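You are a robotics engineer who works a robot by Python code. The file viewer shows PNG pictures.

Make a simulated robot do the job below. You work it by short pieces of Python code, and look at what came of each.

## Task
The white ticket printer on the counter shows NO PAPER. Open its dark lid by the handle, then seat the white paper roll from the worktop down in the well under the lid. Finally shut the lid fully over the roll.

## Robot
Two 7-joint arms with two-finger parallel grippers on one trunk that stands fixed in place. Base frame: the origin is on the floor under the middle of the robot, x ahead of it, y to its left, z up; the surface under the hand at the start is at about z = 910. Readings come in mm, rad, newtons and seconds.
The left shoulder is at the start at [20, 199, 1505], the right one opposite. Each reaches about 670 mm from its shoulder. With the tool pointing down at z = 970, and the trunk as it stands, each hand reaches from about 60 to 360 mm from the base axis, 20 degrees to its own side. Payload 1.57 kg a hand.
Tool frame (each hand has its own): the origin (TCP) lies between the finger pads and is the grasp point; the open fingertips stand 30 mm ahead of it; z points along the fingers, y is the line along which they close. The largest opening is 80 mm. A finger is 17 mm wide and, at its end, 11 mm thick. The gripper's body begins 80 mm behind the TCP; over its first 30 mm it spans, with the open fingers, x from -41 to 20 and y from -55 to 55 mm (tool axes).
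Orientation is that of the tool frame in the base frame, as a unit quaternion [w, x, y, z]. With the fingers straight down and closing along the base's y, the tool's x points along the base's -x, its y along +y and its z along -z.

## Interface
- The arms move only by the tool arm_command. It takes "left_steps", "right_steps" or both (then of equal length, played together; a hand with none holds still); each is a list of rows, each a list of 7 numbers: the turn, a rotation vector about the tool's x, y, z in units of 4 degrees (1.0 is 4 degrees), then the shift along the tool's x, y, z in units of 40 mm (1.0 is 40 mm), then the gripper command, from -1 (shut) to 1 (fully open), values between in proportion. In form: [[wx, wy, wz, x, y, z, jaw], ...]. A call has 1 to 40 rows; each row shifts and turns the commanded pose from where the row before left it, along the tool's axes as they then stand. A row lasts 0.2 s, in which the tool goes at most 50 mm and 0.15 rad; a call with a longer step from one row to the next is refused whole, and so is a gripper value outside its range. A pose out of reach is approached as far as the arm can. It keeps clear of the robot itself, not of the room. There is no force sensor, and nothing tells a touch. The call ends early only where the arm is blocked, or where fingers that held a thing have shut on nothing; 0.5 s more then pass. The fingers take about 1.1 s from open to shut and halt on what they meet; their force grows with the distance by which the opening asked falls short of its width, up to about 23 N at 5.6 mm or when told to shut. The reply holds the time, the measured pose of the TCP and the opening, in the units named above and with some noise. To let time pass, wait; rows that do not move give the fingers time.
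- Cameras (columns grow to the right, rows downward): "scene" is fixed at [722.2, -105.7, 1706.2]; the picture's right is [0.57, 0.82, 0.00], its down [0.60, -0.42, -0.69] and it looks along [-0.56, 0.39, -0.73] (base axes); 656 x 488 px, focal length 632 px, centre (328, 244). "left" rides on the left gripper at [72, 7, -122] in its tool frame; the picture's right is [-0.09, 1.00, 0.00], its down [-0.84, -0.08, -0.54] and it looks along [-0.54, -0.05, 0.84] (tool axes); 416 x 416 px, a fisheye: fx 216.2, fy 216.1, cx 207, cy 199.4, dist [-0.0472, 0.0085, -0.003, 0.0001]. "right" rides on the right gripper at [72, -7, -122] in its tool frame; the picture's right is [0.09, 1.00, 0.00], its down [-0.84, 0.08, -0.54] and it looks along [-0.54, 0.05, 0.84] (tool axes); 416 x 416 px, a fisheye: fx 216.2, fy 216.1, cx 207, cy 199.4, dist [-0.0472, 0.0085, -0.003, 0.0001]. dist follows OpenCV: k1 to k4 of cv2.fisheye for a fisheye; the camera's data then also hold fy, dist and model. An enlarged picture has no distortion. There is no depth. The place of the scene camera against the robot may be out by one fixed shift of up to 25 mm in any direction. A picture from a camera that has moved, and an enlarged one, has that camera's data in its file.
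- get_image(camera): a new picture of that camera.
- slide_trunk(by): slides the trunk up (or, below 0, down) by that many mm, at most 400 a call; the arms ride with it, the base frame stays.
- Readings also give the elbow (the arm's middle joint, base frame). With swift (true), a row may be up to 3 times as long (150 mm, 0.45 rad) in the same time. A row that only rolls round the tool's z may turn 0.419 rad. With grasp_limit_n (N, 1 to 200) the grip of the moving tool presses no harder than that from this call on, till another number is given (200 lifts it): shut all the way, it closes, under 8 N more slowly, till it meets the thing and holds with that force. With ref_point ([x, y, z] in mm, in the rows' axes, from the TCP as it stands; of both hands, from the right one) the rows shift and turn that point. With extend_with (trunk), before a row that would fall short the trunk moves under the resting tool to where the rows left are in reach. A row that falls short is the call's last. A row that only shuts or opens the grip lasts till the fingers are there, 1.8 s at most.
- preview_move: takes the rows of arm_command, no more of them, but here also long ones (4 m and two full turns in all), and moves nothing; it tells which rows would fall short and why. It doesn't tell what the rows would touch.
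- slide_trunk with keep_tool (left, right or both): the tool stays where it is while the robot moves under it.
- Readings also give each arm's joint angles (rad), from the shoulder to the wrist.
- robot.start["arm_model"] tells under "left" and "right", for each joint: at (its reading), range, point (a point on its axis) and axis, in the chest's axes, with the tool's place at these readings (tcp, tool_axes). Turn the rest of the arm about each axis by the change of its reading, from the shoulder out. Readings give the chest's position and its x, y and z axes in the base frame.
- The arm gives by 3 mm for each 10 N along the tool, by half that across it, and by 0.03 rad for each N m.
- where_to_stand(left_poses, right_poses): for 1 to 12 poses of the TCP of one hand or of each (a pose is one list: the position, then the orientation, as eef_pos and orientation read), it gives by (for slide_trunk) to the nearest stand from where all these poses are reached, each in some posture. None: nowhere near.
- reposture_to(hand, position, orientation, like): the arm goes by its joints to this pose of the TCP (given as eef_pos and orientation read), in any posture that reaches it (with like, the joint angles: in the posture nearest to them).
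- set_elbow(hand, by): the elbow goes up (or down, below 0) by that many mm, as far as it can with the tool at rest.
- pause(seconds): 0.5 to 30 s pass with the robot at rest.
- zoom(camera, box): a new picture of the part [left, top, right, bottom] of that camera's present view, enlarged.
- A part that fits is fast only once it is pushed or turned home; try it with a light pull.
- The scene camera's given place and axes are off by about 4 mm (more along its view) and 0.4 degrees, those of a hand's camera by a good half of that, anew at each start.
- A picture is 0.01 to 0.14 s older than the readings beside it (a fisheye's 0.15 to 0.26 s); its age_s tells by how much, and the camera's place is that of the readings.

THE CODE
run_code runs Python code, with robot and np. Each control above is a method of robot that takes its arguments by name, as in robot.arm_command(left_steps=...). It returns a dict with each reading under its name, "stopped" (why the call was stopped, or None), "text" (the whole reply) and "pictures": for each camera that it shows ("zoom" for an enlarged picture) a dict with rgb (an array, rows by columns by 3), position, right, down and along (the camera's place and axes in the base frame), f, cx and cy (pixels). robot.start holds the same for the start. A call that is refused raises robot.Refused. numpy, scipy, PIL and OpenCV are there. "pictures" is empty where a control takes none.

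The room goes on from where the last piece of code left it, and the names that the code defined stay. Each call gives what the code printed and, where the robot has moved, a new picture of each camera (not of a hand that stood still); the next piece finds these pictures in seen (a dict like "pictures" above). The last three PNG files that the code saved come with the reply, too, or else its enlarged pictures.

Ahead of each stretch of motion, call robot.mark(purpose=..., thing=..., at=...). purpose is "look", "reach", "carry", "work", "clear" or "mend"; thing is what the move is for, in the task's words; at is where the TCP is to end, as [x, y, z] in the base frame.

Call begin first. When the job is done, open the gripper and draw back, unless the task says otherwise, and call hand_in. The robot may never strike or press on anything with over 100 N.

Request:
begin()

```text
The code runs in /workdir/runs/start0.
time_s: 0.0
left_eef_pos: [248.9, 380.3, 1337.6]
left_orientation: [0.0, -0.001, 1.0, 0.0]
left_finger_gap: 80.0
left_joint angles: [-0.035, 1.445, 0.311, 1.988, 1.566, -1.873, 0.394]
left_elbow: [40.4, 437.1, 1481.8]
right_eef_pos: [349.3, 2.4, 1312.9]
right_orientation: [0.0, 0.0, 1.0, 0.001]
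right_finger_gap: 80.1
right_joint angles: [1.414, 0.084, -1.274, 1.395, -1.78, 1.817, -1.881]
right_elbow: [262.6, -193.7, 1474.4]
trunk travel left (down, up): [-880.0, 360.0]
chest position: [-0.8, -0.2, 1504.5]
chest axes: [[1.0, 0.0, 0.0], [0.0, 1.0, 0.0], [0.0, 0.0, 1.0]]
at 0 s; pictures: scene, right, left
```

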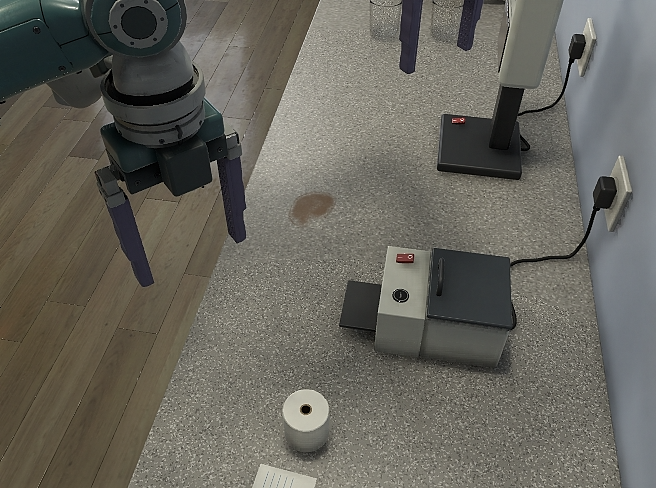

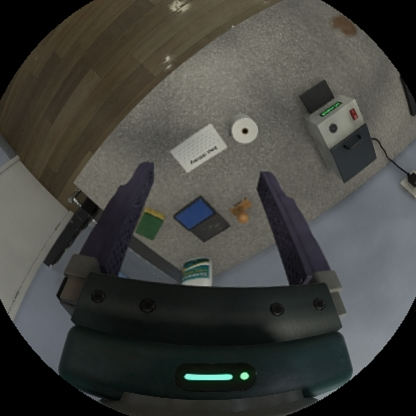

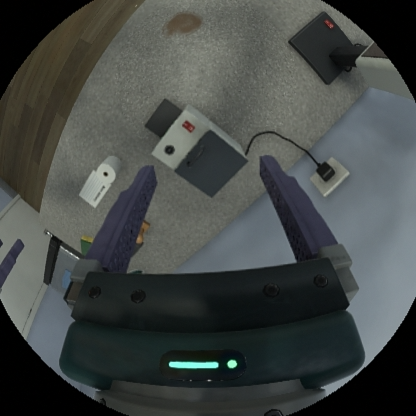

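```python
import json
from PIL import Image
s=robot.start
print(s.keys())
for k,v in s.items():
    if k not in('pictures',): print(k, v)
for c,p in s['pictures'].items():
    print(c,{k:(v if k!='rgb' else v.shape) for k,v in p.items()})
z1=robot.zoom(camera='scene',box=[330,220,530,380])
z2=robot.zoom(camera='left',box=[135,85,265,215])
z3=robot.zoom(camera='right',box=[280,70,400,190])
for z in (z1,z2,z3):
    for c,p in z['pictures'].items():
        print(c,{k:(v if k!='rgb' else v.shape) for k,v in p.items()})
```

```text
dict_keys(['stopped', 'text', 'time_s', 'left_eef_pos', 'left_orientation', 'left_finger_gap', 'left_joint angles', 'left_elbow', 'right_eef_pos', 'right_orientation', 'right_finger_gap', 'right_joint angles', 'right_elbow', 'trunk travel left (down, up)', 'chest position', 'chest axes', 'pictures', 'arm_model'])
stopped None
text time_s: 0.0
left_eef_pos: [248.9, 380.3, 1337.6]
left_orientation: [0.0, -0.001, 1.0, 0.0]
left_finger_gap: 80.0
left_joint angles: [-0.035, 1.445, 0.311, 1.988, 1.566, -1.873, 0.394]
left_elbow: [40.4, 437.1, 1481.8]
right_eef_pos: [349.3, 2.4, 1312.9]
right_orientation: [0.0, 0.0, 1.0, 0.001]
right_finger_gap: 80.1
right_joint angles: [1.414, 0.084, -1.274, 1.395, -1.78, 1.817, -1.881]
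right_elbow: [262.6, -193.7, 1474.4]
trunk travel left (down, up): [-880.0, 360.0]
chest position: [-0.8, -0.2, 1504.5]
chest axes: [[1.0, 0.0, 0.0], [0.0, 1.0, 0.0], [0.0, 0.0, 1.0]]
time_s 0.0
left_eef_pos [248.9, 380.3, 1337.6]
left_orientation [0.0, -0.001, 1.0, 0.0]
left_finger_gap 80.0
left_joint angles [-0.035, 1.445, 0.311, 1.988, 1.566, -1.873, 0.394]
left_elbow [40.4, 437.1, 1481.8]
right_eef_pos [349.3, 2.4, 1312.9]
right_orientation [0.0, 0.0, 1.0, 0.001]
right_finger_gap 80.1
right_joint angles [1.414, 0.084, -1.274, 1.395, -1.78, 1.817, -1.881]
right_elbow [262.6, -193.7, 1474.4]
trunk travel left (down, up) [-880.0, 360.0]
chest position [-0.8, -0.2, 1504.5]
chest axes [[1.0, 0.0, 0.0], [0.0, 1.0, 0.0], [0.0, 0.0, 1.0]]
arm_model {'left': {'at': [-0.03403, 1.44566, 0.31067, 1.9881, 1.56643, -1.87344, 0.39514], 'range': [[-1.15192, 2.96706], [-0.40143, 2.56563], [-2.56563, 2.56563], [0.03491, 2.51327], [-2.86234, 2.86234], [-2.00713, 2.00713], [-3.00197, 3.00197]], 'point': [[20.0, 137.8, 0.0], [20.0, 198.9, 0.0], [19.7, 270.1, -8.9], [44.2, 437.3, -22.7], [116.6, 435.5, -1.8], [248.8, 380.3, 43.0], [248.8, 380.3, -12.0]], 'axis': [[0.0, -1.0, 0.0], [0.9994, 0.0, -0.034], [0.0042, -0.9922, 0.1247], [0.2734, -0.1188, -0.9545], [-0.881, 0.3673, -0.2981], [-0.3848, -0.923, 0.0], [0.0, 0.0, 1.0]], 'slides': [False, False, False, False, False, False, False], 'tcp': [248.8, 380.3, -167.0], 'tool_axes': [[-1.0, -0.0001, 0.0], [-0.0001, 1.0, 0.0], [0.0, 0.0, -1.0]]}, 'right': {'at': [1.41407, 0.08447, -1.27461, 1.39434, -1.78006, 1.81724, -1.88094], 'range': [[-1.15192, 2.96706], [-0.40143, 2.56563], [-2.56563, 2.56563], [0.03491, 2.51327], [-2.86234, 2.86234], [-2.00713, 2.00713], [-3.00197, 3.00197]], 'point': [[20.0, -137.8, 0.0], [20.0, -198.9, 0.0], [90.6, -205.0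, -11.2], [258.7, -194.2, -30.0], [304.4, -135.5, -18.0], [348.9, 3.2, 18.6], [348.9, 3.2, -36.4]], 'axis': [[0.0, -1.0, 0.0], [-0.1561, 0.0, -0.9877], [0.9842, -0.0844, -0.1555], [0.125, -0.2908, 0.9486], [0.2962, 0.9234, 0.2441], [-0.9522, 0.3054, 0.0], [0.0, 0.0001, -1.0]], 'slides': [False, False, False, False, False, False, False], 'tcp': [348.9, 3.2, -191.4], 'tool_axes': [[-1.0, 0.0001, 0.0], [0.0001, 1.0, 0.0001], [0.0, 0.0001, -1.0]]}}
scene {'position': array([ 722.2, -105.7, 1706.2]), 'right': array([0.5729, 0.8197, 0.    ]), 'down': array([ 0.5966, -0.417 , -0.6857]), 'along': array([-0.562 ,  0.3928, -0.7279]), 'f': 631.6, 'cx': 328.0, 'cy': 244.0, 'age_s': 0.091, 'rgb': (488, 656, 3)}
right {'position': array([ 275.3,   -3.2, 1433.4]), 'right': array([-0.0928,  0.9957, -0.    ]), 'down': array([0.8371, 0.078 , 0.5414]), 'along': array([ 0.5391,  0.0502, -0.8408]), 'f': 216.2, 'cx': 207.0, 'cy': 199.4, 'fy': 216.1, 'dist': array([-0.0472,  0.0085, -0.003 ,  0.0001]), 'model': 'fisheye', 'age_s': 0.25, 'rgb': (416, 416, 3)}
left {'position': array([ 176.5,  387.2, 1459.7]), 'right': array([9.140e-02, 9.959e-01, 6.000e-04]), 'down': array([ 0.8365, -0.077 ,  0.5425]), 'along': array([ 0.5402, -0.0491, -0.8401]), 'f': 216.2, 'cx': 207.0, 'cy': 199.4, 'fy': 216.1, 'dist': array([-0.0472,  0.0085, -0.003 ,  0.0001]), 'model': 'fisheye', 'age_s': 0.217, 'rgb': (416, 416, 3)}
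zoom {'position': array([ 722.2, -105.7, 1706.2]), 'right': array([0.5729, 0.8197, 0.    ]), 'down': array([ 0.5966, -0.417 , -0.6857]), 'along': array([-0.562 ,  0.3928, -0.7279]), 'f': 1926.5, 'cx': 16.9, 'cy': 73.2, 'age_s': 0.091, 'rgb': (488, 656, 3)}
zoom {'position': array([ 176.5,  387.2, 1459.7]), 'right': array([9.140e-02, 9.959e-01, 6.000e-04]), 'down': array([ 0.8365, -0.077 ,  0.5425]), 'along': array([ 0.5402, -0.0491, -0.8401]), 'f': 589.9, 'cx': 232.0, 'cy': 370.0, 'age_s': 0.217, 'rgb': (416, 416, 3)}
zoom {'position': array([ 275.3,   -3.2, 1433.4]), 'right': array([-0.0928,  0.9957, -0.    ]), 'down': array([0.8371, 0.078 , 0.5414]), 'along': array([ 0.5391,  0.0502, -0.8408]), 'f': 198.2, 'cx': -9.2, 'cy': 424.8, 'age_s': 0.25, 'rgb': (416, 416, 3)}
at 0 s; pictures: 002_zoom.png, 003_zoom.png, 004_zoom.png
```

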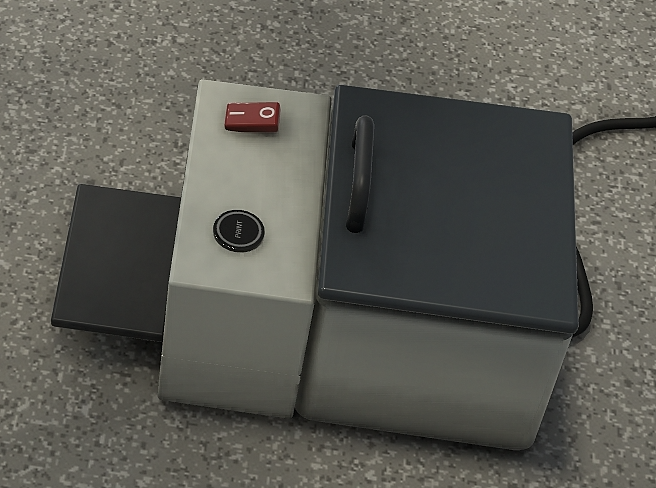

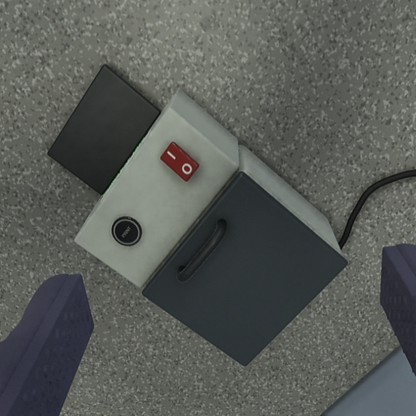

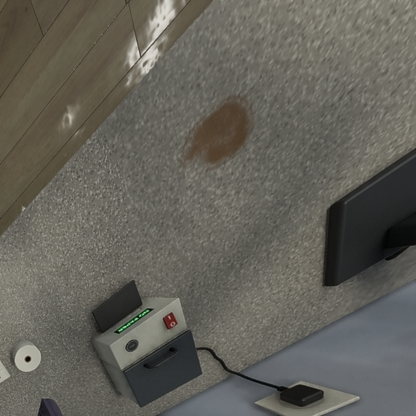

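```python
import cv2
from scipy.spatial.transform import Rotation as Rot
np.set_printoptions(precision=2,suppress=True,linewidth=150)
def ray(p,u,v):
    fy=p.get('fy',p['f'])
    if p.get('model')=='fisheye':
        K=np.array([[p['f'],0,p['cx']],[0,fy,p['cy']],[0,0,1.]])
        x,y=cv2.fisheye.undistortPoints(np.array([[[u,v]]],float),K,np.array(p['dist'],float))[0,0]
    else:
        x=(u-p['cx'])/p['f'];y=(v-p['cy'])/fy
    d=p['right']*x+p['down']*y+p['along']
    return np.array(p['position'],float),d/np.linalg.norm(d)
def tri(*obs):
    A=np.zeros((3,3));b=np.zeros(3);rs=[ray(*o) for o in obs]
    for o,d in rs:
        M=np.eye(3)-np.outer(d,d);A+=M;b+=M@o
    X=np.linalg.solve(A,b)
    return X,np.array([np.linalg.norm(np.cross(X-o,d)) for o,d in rs])
def onz(p,u,v,z):
    o,d=ray(p,u,v);return o+d*(z-o[2])/d[2]
def proj(p,X):
    d=np.array(X,float)-p['position'];c=np.array([d@p['right'],d@p['down'],d@p['along']])
    fy=p.get('fy',p['f'])
    if p.get('model')=='fisheye':
        r=np.hypot(c[0],c[1]);th=np.arctan2(r,c[2]);k=p['dist']
        td=th*(1+k[0]*th**2+k[1]*th**4+k[2]*th**6+k[3]*th**8)
        return np.array([p['cx']+p['f']*td*c[0]/r,p['cy']+fy*td*c[1]/r])
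    return np.array([p['cx']+p['f']*c[0]/c[2],p['cy']+fy*c[1]/c[2]])
Z1=z1['pictures']['zoom'];Z2=z2['pictures']['zoom'];Z3=z3['pictures']['zoom']
for n,a,b,c in [('FL',(337,86),(243,171),(190,331)),('BL',(572,115),(347,262),(202,374)),('BR',(578,327),(246,365),(141,407)),('FR',(319,292),(143,291),(124,372)),('print',(238,229),(126,231),(132,345)),('bodyFL',(199,81),(179,91),(178,298)),('bodyFR',(168,283),(75,240),(109,346))]:
    print(n,tri((Z1,*a),(Z2,*b)),tri((Z1,*a),(Z2,*b),(Z3,*c)))
def zoom(cam,box):
    return robot.zoom(camera=cam,box=box)['pictures']['zoom']
Za=zoom('scene',[255,380,365,462])
Zb=zoom('right',[215,100,275,160])
Zc=zoom('left',[80,140,140,200])
for p in (Za,Zb,Zc): print({k:(v if k!='rgb' else v.shape) for k,v in p.items()})
```

```text
FL (array([ 288.55,  385.96, 1020.73]), array([0.93, 0.93])) (array([ 290.62,  384.88, 1018.09]), array([3.6 , 1.99, 4.72]))
BL (array([ 367.21,  463.5 , 1021.13]), array([2.42, 2.42])) (array([ 368.81,  462.86, 1018.74]), array([4.05, 2.21, 3.7 ]))
BR (array([ 456.17,  375.67, 1020.54]), array([1.81, 1.81])) (array([ 457.93,  374.24, 1018.02]), array([4.22, 1.29, 4.21]))
FR (array([ 377.03,  297.01, 1019.83]), array([1.23, 1.23])) (array([ 379.32,  295.18, 1018.1 ]), array([3.66, 2.18, 4.59]))
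print (array([ 326.96,  292.13, 1016.6 ]), array([1.38, 1.38])) (array([ 328.  ,  290.4 , 1013.36]), array([4.14, 0.84, 4.18]))
bodyFL (array([ 234.16,  345.32, 1001.67]), array([1.06, 1.06])) (array([ 237.91,  343.88, 1000.05]), array([3.88, 4.26, 7.16]))
bodyFR (array([ 331.25,  249.38, 1012.98]), array([0.68, 0.68])) (array([ 333.18,  247.08, 1010.33]), array([4.12, 1.6 , 4.98]))
{'position': array([ 722.2, -105.7, 1706.2]), 'right': array([0.57, 0.82, 0.  ]), 'down': array([ 0.6 , -0.42, -0.69]), 'along': array([-0.56,  0.39, -0.73]), 'f': 3759.1, 'cx': 435.1, 'cy': -809.4, 'age_s': 0.091, 'rgb': (488, 656, 3)}
{'position': array([ 275.3,   -3.2, 1433.4]), 'right': array([-0.09,  1.  , -0.  ]), 'down': array([0.84, 0.08, 0.54]), 'along': array([ 0.54,  0.05, -0.84]), 'f': 1228.2, 'cx': -35.1, 'cy': 642.8, 'age_s': 0.25, 'rgb': (416, 416, 3)}
{'position': array([ 176.5,  387.2, 1459.7]), 'right': array([0.09, 1.  , 0.  ]), 'down': array([ 0.84, -0.08,  0.54]), 'along': array([ 0.54, -0.05, -0.84]), 'f': 1086.6, 'cx': 765.3, 'cy': 385.3, 'age_s': 0.217, 'rgb': (416, 416, 3)}
at 0 s; pictures: 005_zoom.png, 006_zoom.png, 007_zoom.png
```

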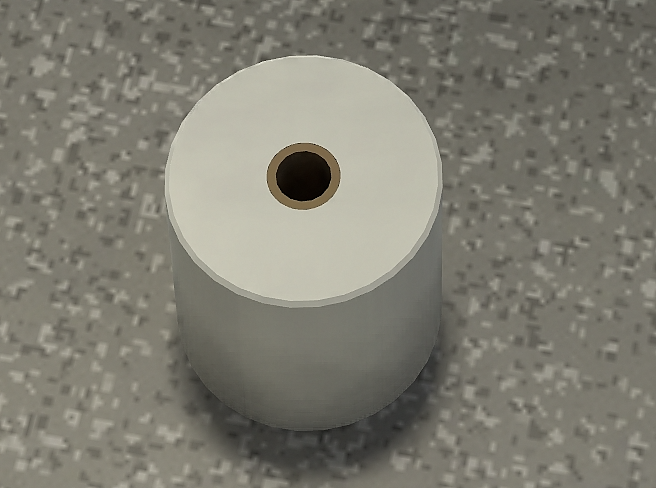

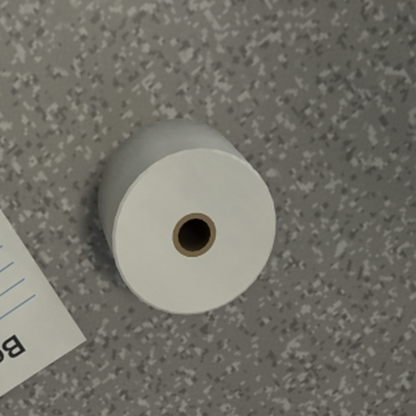

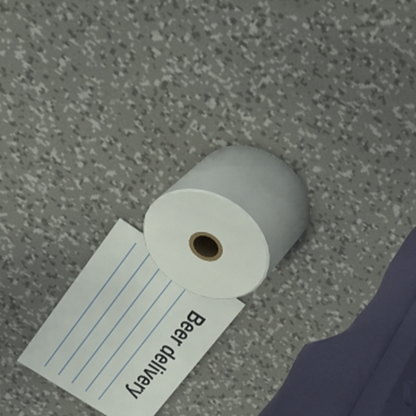

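```python
print('roll top',tri((Zb,194.3,234.7),(Zc,205.5,245.7)),tri((Za,303.5,176),(Zb,194.3,234.7),(Zc,205.5,245.7)))
print('paper corner',tri((Zb,86,340),(Zc,245,304)))
Zh=zoom('scene',[400,235,490,305])
Zhl=zoom('left',[170,125,225,180])
Zhr=zoom('right',[325,115,385,185])
for p in (Zh,Zhl,Zhr): print({k:(v if k!='rgb' else v.shape) for k,v in p.items()})
```

```text
roll top (array([384.22,  91.48, 972.29]), array([1.13, 1.13])) (array([382.05,  94.52, 978.81]), array([3.85, 4.42, 1.69]))
paper corner (array([446.35,  65.27, 914.5 ]), array([1.25, 1.25]))
{'position': array([ 722.2, -105.7, 1706.2]), 'right': array([0.57, 0.82, 0.  ]), 'down': array([ 0.6 , -0.42, -0.69]), 'along': array([-0.56,  0.39, -0.73]), 'f': 4403.5, 'cx': -487.7, 'cy': 62.7, 'age_s': 0.091, 'rgb': (488, 656, 3)}
{'position': array([ 176.5,  387.2, 1459.7]), 'right': array([0.09, 1.  , 0.  ]), 'down': array([ 0.84, -0.08,  0.54]), 'along': array([ 0.54, -0.05, -0.84]), 'f': 1512.7, 'cx': 278.9, 'cy': 552.2, 'age_s': 0.217, 'rgb': (416, 416, 3)}
{'position': array([ 275.3,   -3.2, 1433.4]), 'right': array([-0.09,  1.  , -0.  ]), 'down': array([0.84, 0.08, 0.54]), 'along': array([ 0.54,  0.05, -0.84]), 'f': 654.3, 'cx': -405.1, 'cy': 427.4, 'age_s': 0.25, 'rgb': (416, 416, 3)}
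at 0 s; pictures: 008_zoom.png, 009_zoom.png, 010_zoom.png
```

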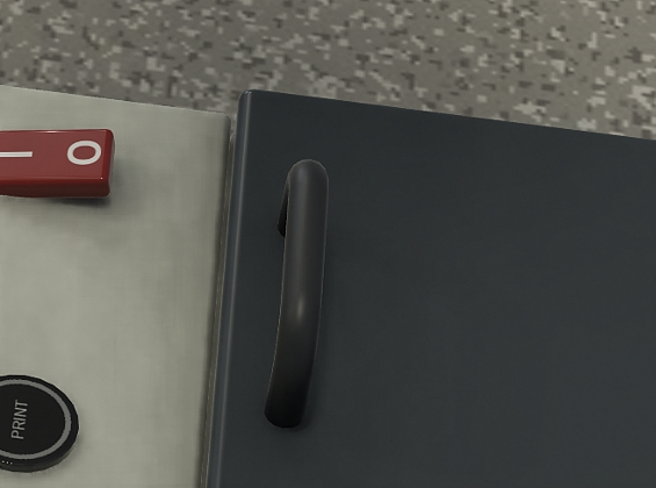

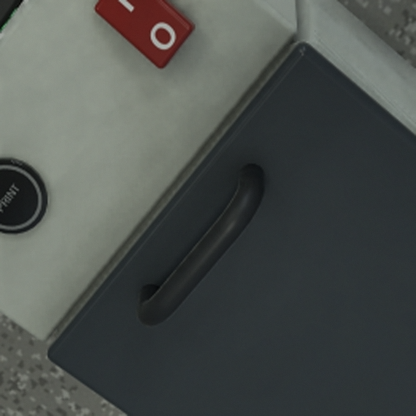

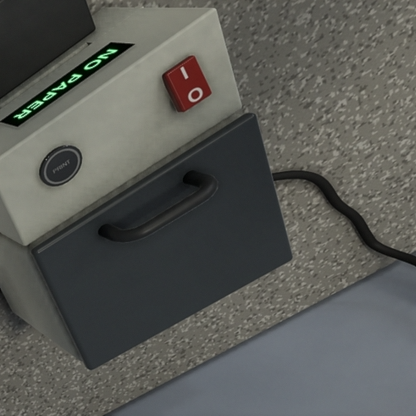

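```python
from scipy.optimize import least_squares
S0=s['pictures']['scene'];L0=s['pictures']['left'];R0=s['pictures']['right']
pts={
'FL':[('s',Zh,247,94),('l',Zhl,303,46),('r',Zhr,252,116)],
'FR':[('s',Z1,321,291),('l',Zhl,51,353),('r',Zhr,33,251)],
'BL':[('s',Z1,571,116),('l',Z2,346,262),('r',Zhr,291,258)],
'BR':[('s',Z1,577,324),('l',Z2,246,364),('r',Zhr,89,368)],
'print':[('s',Z1,238.5,229),('l',Z2,126,231),('r',Zhr,61,166)],
'O':[('s',Zh,84,152.5),('l',Zhl,163,36),('r',Zhr,195,95)],
'roll':[('s',Za,303.5,176),('r',Zb,194.3,234.7),('l',Zc,205.5,245.7)],
'pap1':[('s',S0,316.5,478.5),('r',Zb,86,340),('l',Zc,245,304)],
'pap2':[('s',S0,260.5,464.5),('l',Zc,120,218)],
'tray1':[('s',Z1,79,185),('l',Z2,106,65),('r',Z3,134,280)],
'tray2':[('s',Z1,52,320),('l',Z2,48,153),('r',Z3,92,311)],
}
def adj(p,x):
    q=dict(p);R=Rot.from_rotvec(x[3:6]).as_matrix()
    q['position']=p['position']+x[:3]
    for k in('right','down','along'):q[k]=R@p[k]
    return q
names=list(pts)
X0=np.concatenate([tri(*[o[1:] for o in pts[n]])[0] for n in names])
ci={'s':0,'l':6,'r':12}
def res(x):
    r=[]
    for i,n in enumerate(names):
        X=x[18+3*i:21+3*i]
        for c,p,u,v in pts[n]:
            o,d=ray(adj(p,x[ci[c]:ci[c]+6]),u,v)
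            r+=list(np.cross(X-o,d)/(0.5 if p is not Z3 and p is not S0 else 1.2))
        if n.startswith('pap'): r.append((X[2]-910.5)/3)
    r+=list(x[0:3]/12)+list(x[3:6]/0.006)+list(x[6:9]/2)+list(x[9:12]/0.004)+list(x[12:15]/2)+list(x[15:18]/0.004)
    return np.array(r)
sol=least_squares(res,np.concatenate([np.zeros(18),X0]))
xc=sol.x;print(sol.cost)
for c in 'slr':print(c,xc[ci[c]:ci[c]+3],np.degrees(xc[ci[c]+3:ci[c]+6]))
P={n:xc[18+3*i:21+3*i] for i,n in enumerate(names)}
for n in names:print(n,P[n])
aS=lambda p:adj(p,xc[0:6]);aL=lambda p:adj(p,xc[6:12]);aR=lambda p:adj(p,xc[12:18])
print(np.linalg.norm(P['FL']-P['FR']),np.linalg.norm(P['BL']-P['BR']),np.linalg.norm(P['FL']-P['BL']),np.linalg.norm(P['BR']-P['FR']))
for a,b in(('FL','BL'),('FR','BR'),('FR','FL'),('BR','BL')):
    d=P[b]-P[a];print(a,b,np.degrees(np.arctan2(d[1],d[0])))
```

```text
11.253018004525485
s [ 10.45 -11.1   -2.51] [ 0.02  0.18 -0.16]
l [0.43 0.37 0.4 ] [ 0.06 -0.02  0.11]
r [-0.72 -0.06 -0.98] [-0.13 -0.08  0.03]
FL [ 292.87  384.94 1009.31]
FR [ 382.8   294.61 1009.06]
BL [ 371.64  464.61 1008.74]
BR [ 461.77  374.95 1008.75]
print [ 330.99  289.78 1004.87]
O [ 285.92  344.74 1009.9 ]
roll [385.69  90.93 969.23]
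pap1 [448.    64.7  911.43]
pap2 [389.91  15.17 911.03]
tray1 [218.63 283.26 931.72]
tray2 [280.85 220.12 932.19]
127.45995597018162 127.13004226047813 112.0368544317199 112.64643795073599
FL BL 45.32505406654442
FR BR 45.491039220673095
FR FL 134.8742653438669
BR BL 135.1480614125668
at 0 s; pictures: none, as the robot has not moved
```

```python
ang=np.radians(45.2)
U=np.array([np.cos(ang),np.sin(ang),0]);W=np.array([-np.sin(ang),np.cos(ang),0]);Zv=np.array([0,0,1.])
O=(P['FL']+P['FR'])/2;O[2]=0
def L(a,b,z):return O+a*U+b*W+z*Zv
def toL(X):d=np.array(X)-O;return np.array([d@U,d@W,d[2]])
for n in names:print(n,toL(P[n]))
def ona(p,u,v,a):
    o,d=ray(p,u,v);t=(a-(o-O)@U)/(d@U);return toL(o+t*d)
def onb(p,u,v,b):
    o,d=ray(p,u,v);t=(b-(o-O)@W)/(d@W);return toL(o+t*d)
for z in (1020,1025,1030,1035,1040):
    print(z,toL(onz(aS(Zh),304,250,z)),toL(onz(aL(Zhl),202,260,z)),toL(onz(aR(Zhr),166,219,z)))
print('feet',toL(onz(aS(Zh),286,410,1009)),toL(onz(aS(Zh),298,222,1009)),toL(onz(aL(Zhl),154,298,1009)),toL(onz(aL(Zhl),251,177,1009)),toL(onz(aR(Zhr),106,231,1009)),toL(onz(aR(Zhr),192,178,1009)))
print('roll dia', np.linalg.norm(onz(aS(Za),166,182,967)-onz(aS(Za),443,182,967)), 'bottom',onz(aS(Za),308,430,911),onz(aS(Za),304,307,967))
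print('body bottom', toL(onz(aS(Z1),530,450,911)),toL(onz(aS(Z1),294,417,911)),toL(onz(aS(Z1),160,402,911)))
Zk=zoom('scene',[470,290,540,375])
Zk2=zoom('left',[215,130,265,180])
Zk3=zoom('scene',[420,130,656,400])
```

```text
FL [   0.36   63.73 1009.31]
FR [  -0.36  -63.73 1009.06]
BL [ 112.4    63.97 1008.74]
BR [ 112.28  -63.16 1008.75]
print [ -40.3   -30.38 1004.87]
O [ -33.07   40.34 1009.9 ]
roll [-142.85 -209.3   969.23]
pap1 [-117.56 -272.    911.43]
pap2 [-193.64 -265.68  911.03]
tray1 [-124.1    44.76  931.72]
tray2 [-125.06  -43.87  932.19]
1020 [  13.48   11.18 1020.  ] [  15.91   -3.2  1020.  ] [  24.38    3.2  1020.  ]
1025 [  13.04    6.7  1025.  ] [  14.82   -1.49 1025.  ] [  20.59    0.77 1025.  ]
1030 [  12.61    2.22 1030.  ] [  13.74    0.23 1030.  ] [  16.81   -1.65 1030.  ]
1035 [  12.18   -2.27 1035.  ] [  12.66    1.95 1035.  ] [  13.02   -4.08 1035.  ]
1040 [  11.74   -6.75 1040.  ] [  11.57    3.66 1040.  ] [   9.23   -6.5  1040.  ]
feet [  12.84  -22.65 1009.  ] [  12.83   28.67 1009.  ] [  14.4   -26.92 1009.  ] [  13.25   23.75 1009.  ] [  16.19  -23.21 1009.  ] [  16.23   27.77 1009.  ]
roll dia 59.83729943775448 bottom [410.6   73.68 911.  ] [410.26  74.66 967.  ]
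body bottom [110.14 -65.54 911.  ] [ -2.35 -65.79 911.  ] [-67.39 -68.09 911.  ]
at 0 s; pictures: 011_zoom.png, 012_zoom.png, 013_zoom.png
```

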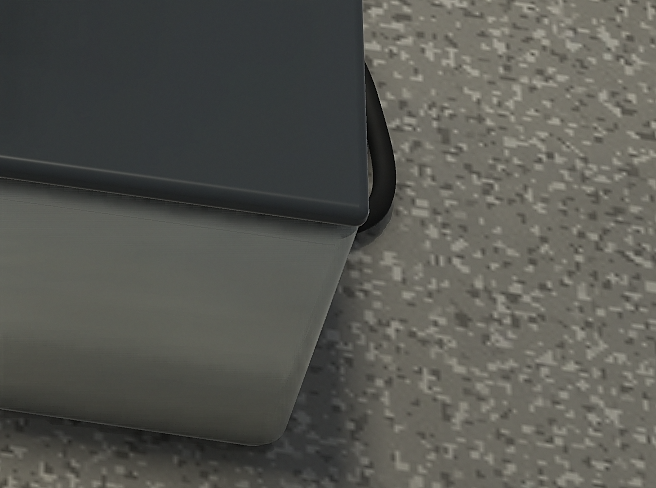

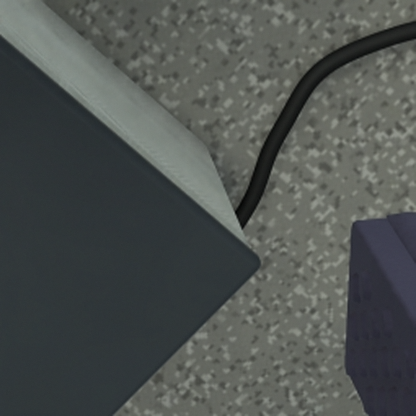

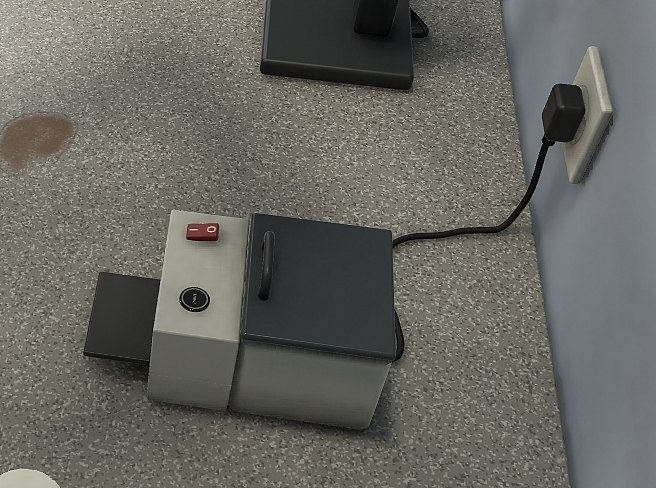

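```python
SS=aS(S0)
for n,uv in [('wall1',(562,85)),('wall2',(618,480)),('edge1',(320,0)),('edge2',(132,485)),('monbase1',(437,170)),('monbase2',(521,178)),('post',(503,148)),('glass',(385,38)),('glass2',(447,40))]:
    X=onz(SS,*uv,911);print(n,X,toL(X))
X=tri((SS,604,190),(aL(L0),326,172));print('plug',X,toL(X[0]))
X=tri((SS,501,85),(aL(L0),358,61));print('display',X,toL(X[0]))
for n,uv in [('stamp',(241,208)),('calc',(201,218)),('sponge',(151,222)),('bottle',(197,268)),('dark',(85,205))]:
    X=onz(aR(R0),*uv,911);print(n,X,toL(X))
AM=s['arm_model']
def fk(q,hand='left',chest=np.array([0,0,1504.5])):
    m=AM[hand];R=np.eye(3);t=np.zeros(3);ps=[]
    for i in range(7):
        p=np.array(m['point'][i]);ax=np.array(m['axis'][i]);ax/=np.linalg.norm(ax)
        ps.append(R@p+t+chest)
        Ri=Rot.from_rotvec(ax*(q[i]-m['at'][i])).as_matrix()
        t=R@(p-Ri@p)+t;R=R@Ri
    return R@np.array(m['tcp'])+t+chest,R@np.array(m['tool_axes']).T,np.array(ps)
q0=np.array(AM['left']['at'])
for e in (0.035,0.2,0.3,0.4,0.6,0.8,1.0):
    q=q0.copy();q[3]=e;ps=fk(q)[2];print(e,np.linalg.norm(ps[5]-ps[1]))
def quat(R):
    x,y,z,w=Rot.from_matrix(R).as_quat();return [w,x,y,z]
def Rq(q):return Rot.from_quat([q[1],q[2],q[3],q[0]]).as_matrix()
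Rb=np.column_stack([W,U,-Zv])
def Rh(lean,side):
    # lean>0: fingers point toward the wall; side>0: wrist toward +W
    return Rot.from_rotvec(-W*np.radians(lean)).as_matrix()@Rot.from_rotvec(-U*np.radians(side)).as_matrix()@Rb
R=Rh(10,20);print(R[:,2]@U,R[:,2]@W,np.linalg.det(R))
Zf=zoom('scene',[85,130,265,295])
Zf2=zoom('scene',[380,0,500,90])
```

```text
wall1 [  17.25 1033.26  911.  ] [266.18 716.13 911.  ]
wall2 [670.23 377.86 911.  ] [ 261.24 -209.02  911.  ]
edge1 [-644.5   823.14  911.  ] [-349.2  1037.63  911.  ]
edge2 [ 319.18 -132.04  911.  ] [-347.94 -319.22  911.  ]
monbase1 [ 77.73 601.07 911.  ] [  2.13 368.68 911.  ]
monbase2 [188.38 716.63 911.  ] [162.09 371.59 911.  ]
post [102.94 756.08 911.  ] [129.88 460.01 911.  ]
glass [-380.64  838.58  911.  ] [-152.33  861.28  911.  ]
glass2 [-283.78  958.34  911.  ] [  0.91 876.94 911.  ]
plug (array([ 383.39,  643.56, 1060.38]), array([1.07, 1.07])) [ 247.66  181.73 1060.38]
display (array([ 118.97,  686.63, 1092.19]), array([2.33, 2.33])) [  91.9   399.71 1092.19]
stamp [630.59 130.49 911.  ] [  57.78 -355.2   911.  ]
calc [678.83  15.02 911.  ] [   9.84 -470.79  911.  ]
sponge [ 712.04 -142.51  911.  ] [ -78.54 -605.36  911.  ]
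bottle [922.51  18.08 911.  ] [ 183.71 -641.55  911.  ]
dark [ 670.87 -377.96  911.  ] [-274.62 -742.06  911.  ]
0.035 460.8931908986902
0.2 462.9772417646823
0.3 462.7099954467121
0.4 461.28804295472946
0.6 454.99719547388867
0.8 444.16786830012876
1.0 428.90884593238206
0.16317591116653477 -0.3420201433256687 0.9999999999999999
at 0 s; pictures: 014_zoom.png, 015_zoom.png
```

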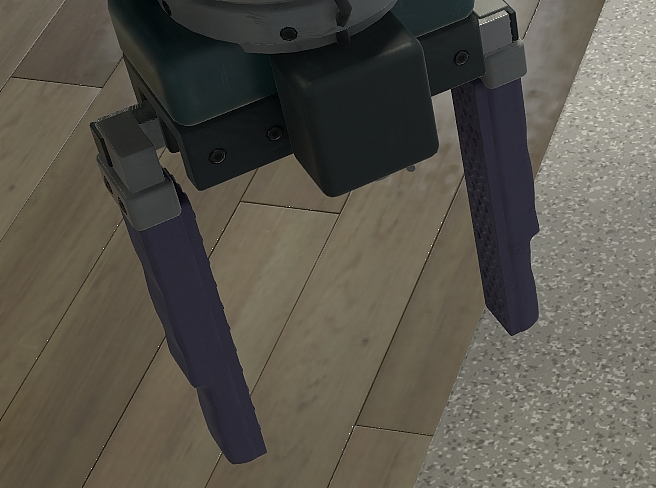

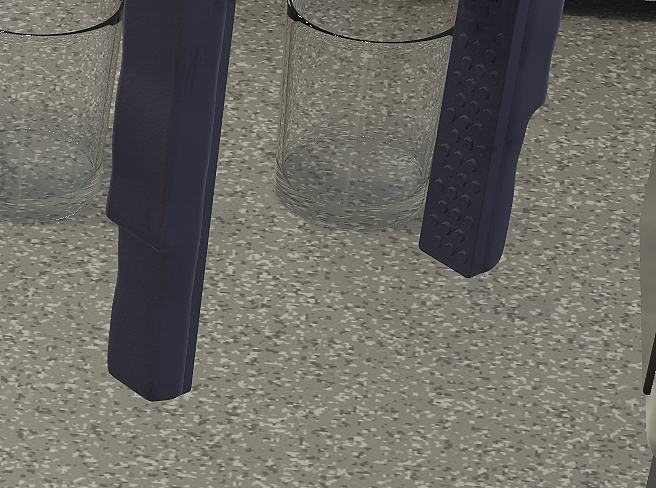

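```python
known=[(Zf2,420,248,[240.4,420.3,1307.6]),(Zf2,470,278,[257.4,420.3,1307.6]),(Zf2,191,390,[257.4,340.3,1307.6]),(Zf,486,307,[340.8,42.4,1282.9]),(Zf,511,336,[357.8,42.4,1282.9]),(Zf,266,453,[357.8,-37.6,1282.9])]
for p,u,v,X in known:
    o,d=ray(aS(p),u,v);print(proj(aS(p),X),(u,v),np.linalg.norm(np.cross(X-o,d)))
def res2(x):
    r=list(res(x))
    for p,u,v,X in known:
        o,d=ray(adj(p,x[0:6]),u,v);r+=list(np.cross(X-o,d)/1.0)
    return np.array(r)
sol2=least_squares(res2,xc);x2=sol2.x;print(sol2.cost)
for c in 'slr':print(c,x2[ci[c]:ci[c]+3],np.degrees(x2[ci[c]+3:ci[c]+6]))
for i,n in enumerate(names):print(n,toL(x2[18+3*i:21+3*i]))
```

```text
[412.7  245.37] (420, 248) 1.7923646533516318
[464.99 276.95] (470, 278) 1.1748110094071147
[192.19 387.92] (191, 390) 0.4936262436064426
[480.93 306.37] (486, 307) 1.585676116937845
[507.5  338.38] (511, 336) 1.2848957314906255
[268.6  452.58] (266, 453) 0.7650272461599417
13.993730630460002
s [  9.71 -11.92  -3.53] [ 0.12  0.19 -0.13]
l [0.1  0.09 0.34] [0.06 0.01 0.13]
r [-1.02 -0.11 -0.93] [-0.11 -0.05  0.06]
FL [  -0.28   64.09 1009.84]
FR [  -0.94  -63.25 1009.43]
BL [ 111.61   64.38 1009.33]
BR [ 111.58  -62.62 1009.18]
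print [ -40.85  -29.94 1005.27]
O [ -33.66   40.71 1010.38]
roll [-143.22 -208.79  969.45]
pap1 [-117.94 -271.39  911.69]
pap2 [-193.96 -265.12  911.27]
tray1 [-124.56   45.13  932.25]
tray2 [-125.49  -43.44  932.61]
at 0 s; pictures: none, as the robot has not moved
```

```python
xc=x2.copy();P={n:xc[18+3*i:21+3*i] for i,n in enumerate(names)}
O=(P['FL']+P['FR'])/2;O[2]=0
for z in (1030,1033,1035,1037):
    print(z,toL(onz(aS(Zh),304,250,z)),toL(onz(aL(Zhl),202,260,z)),toL(onz(aR(Zhr),166,219,z)))
print('lid side',onb(aS(Zk),360,207,-63.5),onb(aS(Zk),360,226,-64.5),onb(aS(Zk),368,214,-64),onb(aS(Zk),0,160,-63.5),onb(aS(Zk),0,177,-64.5))
HA,HZ=110.,1004.
BA,BZ=12.7,1035.
def bar(th,HA_=None,HZ_=None):
    ha=HA if HA_ is None else HA_;hz=HZ if HZ_ is None else HZ_
    H=L(ha,0,hz);return H+Rot.from_rotvec(W*np.radians(th)).apply(L(BA,0,BZ)-H)
sh=np.array([19.2,198.7])
for th in (0,85,90,95,100,105,110):
    out=[]
    for side in (0,10,20,30,40):
        for lean in np.arange(-30,40,.5):
            R=Rh(lean,side);wr=bar(th)-R[:,2]*230
            if np.linalg.norm(wr[:2]-sh)<452: out.append((side,lean,round(wr[2])));break
    print(th,toL(bar(th)),out)
G=20.
def pose_bar(th,lean,side,g=None):
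    R=Rh(lean,side);return bar(th)-R[:,2]*(G if g is None else g),R
def pl(p,R):return [float(v) for v in list(p)+quat(R)]
for args in [(95,10,20),(95,5,25),(100,10,25),(100,12,20),(105,12,25),(110,15,25)]:
    print(args,robot.where_to_stand(left_poses=[pl(*pose_bar(0,0,args[2])),pl(*pose_bar(*args))])['text'])
```

```text
1030 [  12.59    2.59 1030.  ] [  13.84    0.09 1030.  ] [  17.13   -1.44 1030.  ]
1033 [  12.33   -0.11 1033.  ] [  13.19    1.12 1033.  ] [  14.86   -2.9  1033.  ]
1035 [  12.15   -1.91 1035.  ] [  12.76    1.8  1035.  ] [  13.35   -3.87 1035.  ]
1037 [  11.98   -3.7  1037.  ] [  12.33    2.49 1037.  ] [  11.83   -4.84 1037.  ]
lid side [ 110.32  -63.5  1010.81] [ 111.5   -64.5  1004.92] [ 112.47  -64.   1009.22] [  26.74  -63.5  1010.24] [  27.49  -64.5  1005.03]
0 [  12.7    0.  1035. ] [(0, np.float64(-25.0), 1243), (10, np.float64(-28.0), 1235), (20, np.float64(-30.0), 1222), (30, np.float64(-30.0), 1208), (40, np.float64(-30.0), 1188)]
85 [ 132.4    -0.   1103.63] [(0, np.float64(6.0), 1332), (10, np.float64(3.5), 1330), (20, np.float64(2.0), 1320), (30, np.float64(1.5), 1303), (40, np.float64(2.0), 1280)]
90 [ 141.     0.  1101.3] [(0, np.float64(8.0), 1329), (10, np.float64(5.5), 1327), (20, np.float64(4.5), 1317), (30, np.float64(4.0), 1300), (40, np.float64(4.5), 1277)]
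95 [ 149.36   -0.   1098.23] [(0, np.float64(10.0), 1325), (10, np.float64(8.0), 1323), (20, np.float64(6.5), 1313), (30, np.float64(6.5), 1296), (40, np.float64(7.5), 1273)]
100 [ 157.43    0.   1094.44] [(0, np.float64(12.0), 1319), (10, np.float64(10.0), 1318), (20, np.float64(9.0), 1308), (30, np.float64(9.0), 1291), (40, np.float64(10.0), 1268)]
105 [ 165.13    0.   1089.96] [(0, np.float64(14.0), 1313), (10, np.float64(12.0), 1312), (20, np.float64(11.0), 1302), (30, np.float64(11.0), 1285), (40, np.float64(12.5), 1262)]
110 [ 172.41    0.   1084.83] [(0, np.float64(16.0), 1306), (10, np.float64(13.5), 1305), (20, np.float64(13.0), 1295), (30, np.float64(13.0), 1279), (40, np.float64(15.0), 1255)]
(95, 10, 20) by: -200.0
(95, 5, 25) by: None
(100, 10, 25) by: None
(100, 12, 20) by: -200.0
(105, 12, 25) by: None
(110, 15, 25) by: None
at 0 s; pictures: scene
```

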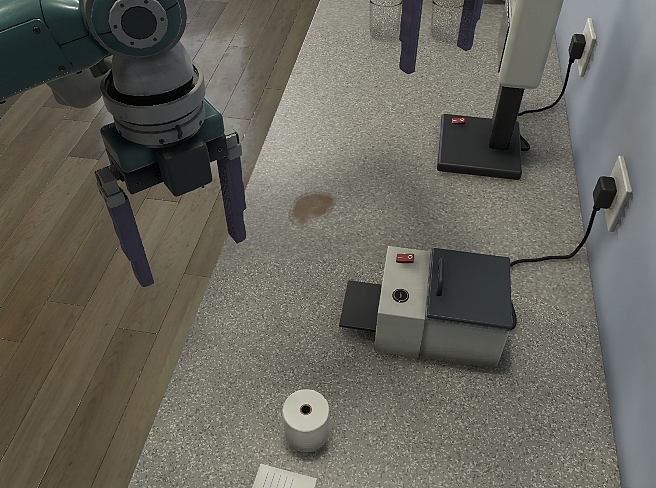

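```python
rng=np.array(AM['left']['range'])
def ik(p,R,qs,cz,hand='left',w=0.3):
    def f(q):
        t,Rr,_=fk(q,hand,np.array([-0.8,-0.2,cz]))
        return np.concatenate([t-p,200*Rot.from_matrix(Rr@R.T).as_rotvec(),w*(q-qs)])
    so=least_squares(f,np.clip(qs,rng[:,0]+.031,rng[:,1]-.031),bounds=(rng[:,0]+.03,rng[:,1]-.03))
    return so.x,np.linalg.norm(so.fun[:6])
for th in (90,95,100,105,110):
    out=[]
    for side in (0,10,20):
        for lean in np.arange(4,30,1):
            r=robot.where_to_stand(left_poses=[pl(*pose_bar(th,lean,side))])
            if r['by'] is not None:
                p,R=pose_bar(th,lean,side);wr=p-R[:,2]*210
                out.append((side,int(lean),r['by'],round(np.linalg.norm(wr[:2]-sh))));break
    print(th,out)
q=q0.copy()
for th,lean in [(0,-10),(20,-6),(40,-2),(60,2),(80,6),(95,9)]:
    q,e=ik(*pose_bar(th,lean,15),q,1315);print(th,q,round(e,2),fk(q,'left',np.array([0,0,1315]))[2][3])
```

```text
90 [(0, 11, -200.0, 440), (10, 9, -200.0, 438), (20, 8, -200.0, 438)]
95 [(0, 13, -200.0, 440), (10, 11, -200.0, 439), (20, 10, -200.0, 438)]
100 [(0, 15, -200.0, 440), (10, 13, -200.0, 439), (20, 12, -200.0, 439)]
105 [(0, 17, -200.0, 440), (10, 15, -200.0, 439), (20, 14, -200.0, 439)]
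110 [(0, 19, -200.0, 440), (10, 17, -200.0, 439), (20, 16, -200.0, 439)]
0 [ 0.55  0.96 -0.22  1.4   1.29 -1.77 -0.7 ] 0.0 [ 115.79  392.12 1208.11]
20 [ 0.64  0.99 -0.22  1.42  1.27 -1.82 -0.69] 0.0 [ 121.79  395.57 1220.69]
40 [ 0.77  0.98 -0.26  1.34  1.21 -1.84 -0.75] 0.0 [ 134.76  394.21 1233.66]
60 [ 0.92  0.95 -0.33  1.19  1.12 -1.82 -0.86] 0.0 [ 150.68  389.09 1246.56]
80 [ 1.05  0.9  -0.39  0.99  1.02 -1.73 -1.  ] 0.0 [ 167.22  380.84 1258.81]
95 [ 1.14  0.86 -0.44  0.81  0.95 -1.63 -1.12] 0.0 [ 179.69  372.58 1267.38]
at 0 s; pictures: scene
```

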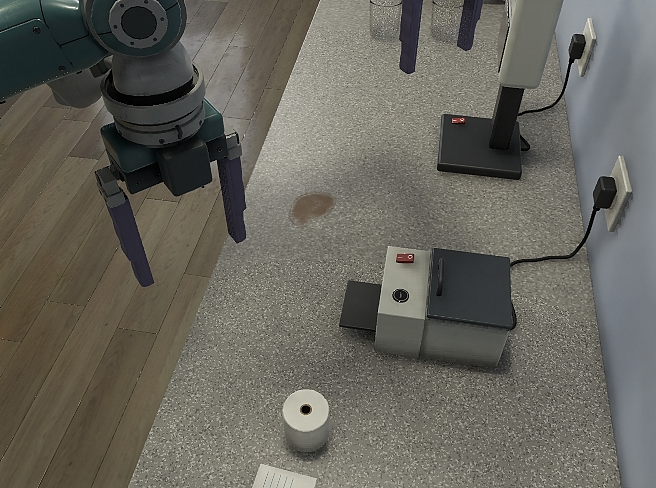

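```python
from scipy.spatial.transform import Slerp
def cur(r,hand='left'):return np.array(r[hand+'_eef_pos'],float),Rq(r[hand+'_orientation'])
def jaw(mm):return float(np.clip(mm/40-1,-1,1))
def rows_from(p,R,poses):
    rows=[]
    for p2,R2,g in poses:
        rv=np.degrees(Rot.from_matrix(R.T@R2).as_rotvec())/4
        rows.append([float(v) for v in list(rv)+list(R.T@(p2-p)/40)]+[jaw(g)]);p,R=p2,R2
    return rows
def ease(n):
    t=np.arange(1,n+1)/n;return 0.5*t+0.5*(3*t**2-2*t**3)
def bez(cps,t):
    c=[np.array(x,float) for x in cps]
    while len(c)>1:c=[(1-t)*a+t*b for a,b in zip(c[:-1],c[1:])]
    return c[0]
def path(cps,Ra,Rb_,n,ga,gb=None,rot_end=1.0):
    sl=Slerp([0,1],Rot.from_matrix([Ra,Rb_]));gb=ga if gb is None else gb
    return [(bez(cps,t),sl(min(1,t/rot_end)).as_matrix(),ga+(gb-ga)*min(1,t/0.7)) for t in ease(n)]
def show(r):
    print(r['text']);p,R=cur(r);print('stopped',r['stopped'],'L',toL(p),'zaxis',R[:,2]@U,R[:,2]@W,'yaxis',R[:,1]@U,R[:,1]@W)
SIDE,LEAN=12,6
pg,Rg=pose_bar(0,LEAN,SIDE)
robot.mark(purpose='reach',thing='handle of the dark lid',at=[float(v) for v in pg])
r=robot.slide_trunk(by=-190);show(r)
p,R=cur(r)
pre=pg-Rg[:,2]*35
ps=path([p,pre-Rg[:,2]*35,pre],R,Rg,9,80,30)
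ps2=[(pg,Rg,30)]+[(*pose_bar(th,LEAN,SIDE),0) for th in list(range(10,90,10))+list(range(82,112,2))]
print(robot.preview_move(left_steps=rows_from(p,R,ps+ps2))['text'])
```

```text
time_s: 3.3
left_eef_pos: [249.5, 379.3, 1148.4]
left_orientation: [0.0, -0.001, 1.0, 0.0]
left_finger_gap: 80.0
left_joint angles: [-0.033, 1.44, 0.305, 1.988, 1.56, -1.873, 0.394]
left_elbow: [44.9, 439.4, 1292.3]
right_eef_pos: [347.9, 4.8, 1123.5]
right_orientation: [0.0, 0.0, 1.0, 0.001]
right_finger_gap: 80.1
right_joint angles: [1.407, 0.086, -1.274, 1.396, -1.787, 1.817, -1.881]
right_elbow: [260.1, -191.5, 1283.4]
trunk travel left (down, up): [-690.0, 550.0]
chest position: [-0.3, 0.5, 1317.1]
chest axes: [[1.0, 0.0, 0.0], [0.0, 1.0, 0.0], [0.0, 0.0, 1.0]]
stopped None L [ -33.59   90.11 1148.4 ] zaxis 0.0 0.0 yaxis 0.7081600503858069 0.7060519407505169
left hand would fall short: row 16, 17, 18, 19, 20, 21, 22, 23, 24, 25, 26, 27, 28, 29, 30, 31, 32, 33 (row 16: the arm would meet the robot's body; short by 9.0 mm and 0.0 rad; no clear posture reaches the last pose from here; it does with the tool turned by [0.175, -0.192, 0.052] rad about the base axes; with extend_with the robot looks for a place from which the rows are in reach)
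at 3 s; pictures: scene, right, left
```

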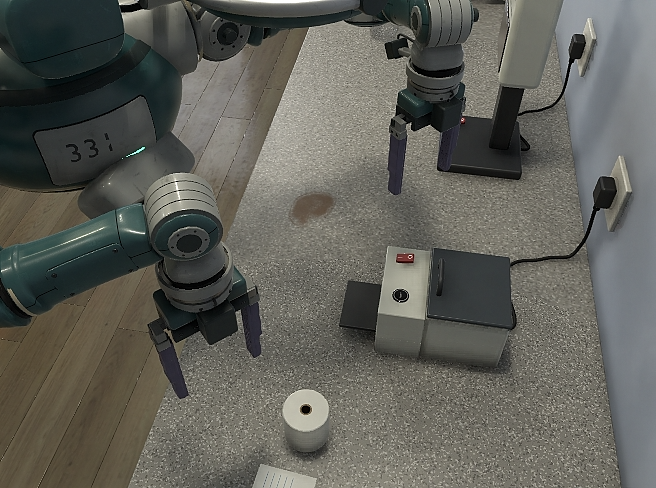

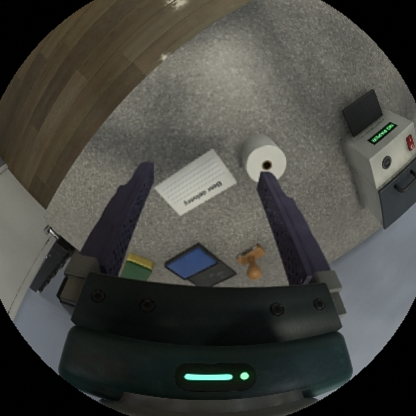

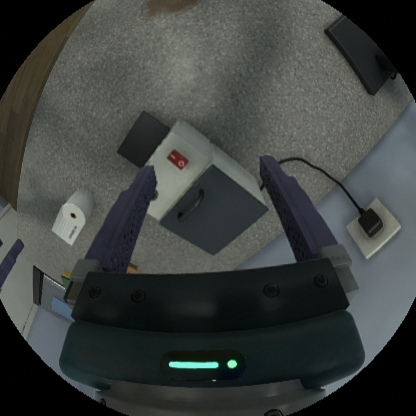

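```python
ths=list(range(10,90,10))+list(range(84,112,2))
def prev(side,l0,l1):
    pg,Rg=pose_bar(0,l0,side);pre=pg-Rg[:,2]*35
    ps=path([p,pre-Rg[:,2]*35,pre],R,Rg,9,80,30)
    ps2=[(pg,Rg,30)]+[(*pose_bar(th,l0+(l1-l0)*min(1,th/90),side),0) for th in ths]
    t=robot.preview_move(left_steps=rows_from(p,R,ps+ps2))['text']
    import re
    m=re.search(r'row (\d+)',t)
    print(side,l0,l1,'first th',ths[int(m.group(1))-11] if m else None,t[:260])
for side in (-10,0,6,12):
    for l0,l1 in ((0,0),(6,6),(10,10),(15,15)):
        prev(side,l0,l1)
```

```text
-10 0 0 first th 98 left hand would fall short: row 4, 6, 7, 8, 9, 10, 12, 13, 14, 15, 16, 18, 20, 21, 23, 25, 28, 29, 30, 31, 32 (row 4: the arm would meet the robot's body; short by 20.0 mm and 0.105 rad; no clear posture reaches the last pose from here; it does with the tool t
-10 6 6 first th 100 left hand would fall short: row 5, 6, 7, 8, 9, 10, 12, 13, 14, 15, 16, 18, 20, 23, 24, 26, 28, 29, 30, 31, 32 (row 5: the arm would meet the robot's body; short by 16.0 mm and 0.105 rad; no clear posture reaches the last pose from here; it does with the tool t
-10 10 10 first th 100 left hand would fall short: row 5, 6, 7, 8, 9, 10, 12, 13, 14, 15, 16, 19, 20, 21, 23, 24, 26, 28, 29, 30, 31, 32 (row 5: the arm would meet the robot's body; short by 15.0 mm and 0.105 rad; no clear posture reaches the last pose from here; it does with the to
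-10 15 15 first th 100 left hand would fall short: row 5, 6, 7, 8, 9, 10, 12, 13, 14, 15, 20, 21, 22, 23, 24, 25, 27, 28, 29, 30, 31, 32 (row 5: the arm would meet the robot's body; short by 13.0 mm and 0.087 rad; no clear posture reaches the last pose from here; it does with the to
0 0 0 first th 102 left hand would fall short: row 6, 7, 8, 9, 10, 11, 12, 13, 14, 15, 16, 17, 18, 19, 20, 21, 22, 23, 24, 25, 27, 28, 29, 30, 31, 32 (row 6: the arm would meet the robot's body; short by 5.0 mm and 0.035 rad; no clear posture reaches the last pose from here; it 
0 6 6 first th 106 left hand would fall short: row 8, 9, 10, 12, 13, 14, 15, 16, 17, 18, 19, 20, 21, 22, 23, 24, 25, 26, 27, 28, 29, 30, 31, 32 (row 8: the arm would meet the robot's body; short by 7.0 mm and 0.07 rad; no clear posture reaches the last pose from here; it does wi
0 10 10 first th 110 left hand would fall short: row 10, 13, 14, 15, 16, 17, 18, 19, 20, 21, 22, 23, 24, 25, 26, 27, 28, 29, 30, 31, 32 (row 10: the arm would meet the robot's body; short by 33.0 mm and 0.0 rad; no clear posture reaches the last pose from here; it does with the to
0 15 15 first th 110 left hand would fall short: row 10, 14, 15, 16, 17, 18, 19, 20, 21, 23, 24, 25, 26, 27, 28, 29, 30, 31, 32 (row 10: the arm would meet the robot's body; short by 23.0 mm and 0.0 rad; another posture of the arm reaches the last pose; with extend_with the robot 
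6 0 0 first th 110 left hand would fall short: row 10, 12, 13, 14, 15, 16, 17, 18, 19, 20, 21, 22, 23, 24, 25, 26, 27, 28, 29, 30, 31, 32 (row 10: the arm would meet the robot's body; short by 18.0 mm and 0.0 rad; no clear posture reaches the last pose from here; it does with th
6 6 6 first th 40 left hand would fall short: row 14, 15, 16, 17, 18, 19, 20, 21, 22, 23, 24, 25, 26, 27, 28, 29, 30, 31, 32 (row 14: the arm would meet the robot's body; short by 8.0 mm and 0.0 rad; no clear posture reaches the last pose from here; it does with the tool turned
6 10 10 first th 50 left hand would fall short: row 15, 16, 17, 18, 19, 20, 21, 22, 23, 24, 25, 26, 27, 28, 29, 30, 31, 32 (row 15: the arm would meet the robot's body; short by 7.0 mm and 0.0 rad; no clear posture reaches the last pose from here; it does with the tool turned by 
6 15 15 first th 70 left hand would fall short: row 17, 18, 19, 20, 21, 22, 23, 24, 25, 26, 27, 28, 29, 30, 31, 32 (row 17: the arm would meet the robot's body; short by 17.0 mm and 0.0 rad; another posture of the arm reaches the last pose; with extend_with the robot looks for a 
12 0 0 first th 40 left hand would fall short: row 14, 15, 16, 17, 18, 19, 20, 21, 22, 23, 24, 25, 26, 27, 28, 29, 30, 31, 32 (row 14: the arm would meet the robot's body; short by 5.0 mm and 0.0 rad; no clear posture reaches the last pose from here; it does with the tool turned
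12 6 6 first th 60 left hand would fall short: row 16, 17, 18, 19, 20, 21, 22, 23, 24, 25, 26, 27, 28, 29, 30, 31, 32 (row 16: the arm would meet the robot's body; short by 9.0 mm and 0.0 rad; no clear posture reaches the last pose from here; it does with the tool turned by [0.1
12 10 10 first th 70 left hand would fall short: row 17, 18, 20, 21, 22, 23, 24, 25, 26, 27, 28, 29, 30, 31, 32 (row 17: the arm would meet the robot's body; short by 17.0 mm and 0.0 rad; another posture of the arm reaches the last pose; with extend_with the robot looks for a plac
12 15 15 first th 60 left hand would fall short: row 16, 18, 19, 22, 23, 24, 25, 26, 27, 28, 29, 30, 31, 32 (row 16: the arm would meet the robot's body; short by 9.0 mm and 0.0 rad; another posture of the arm reaches the last pose; with extend_with the robot looks for a place fro
at 3 s; pictures: scene
```

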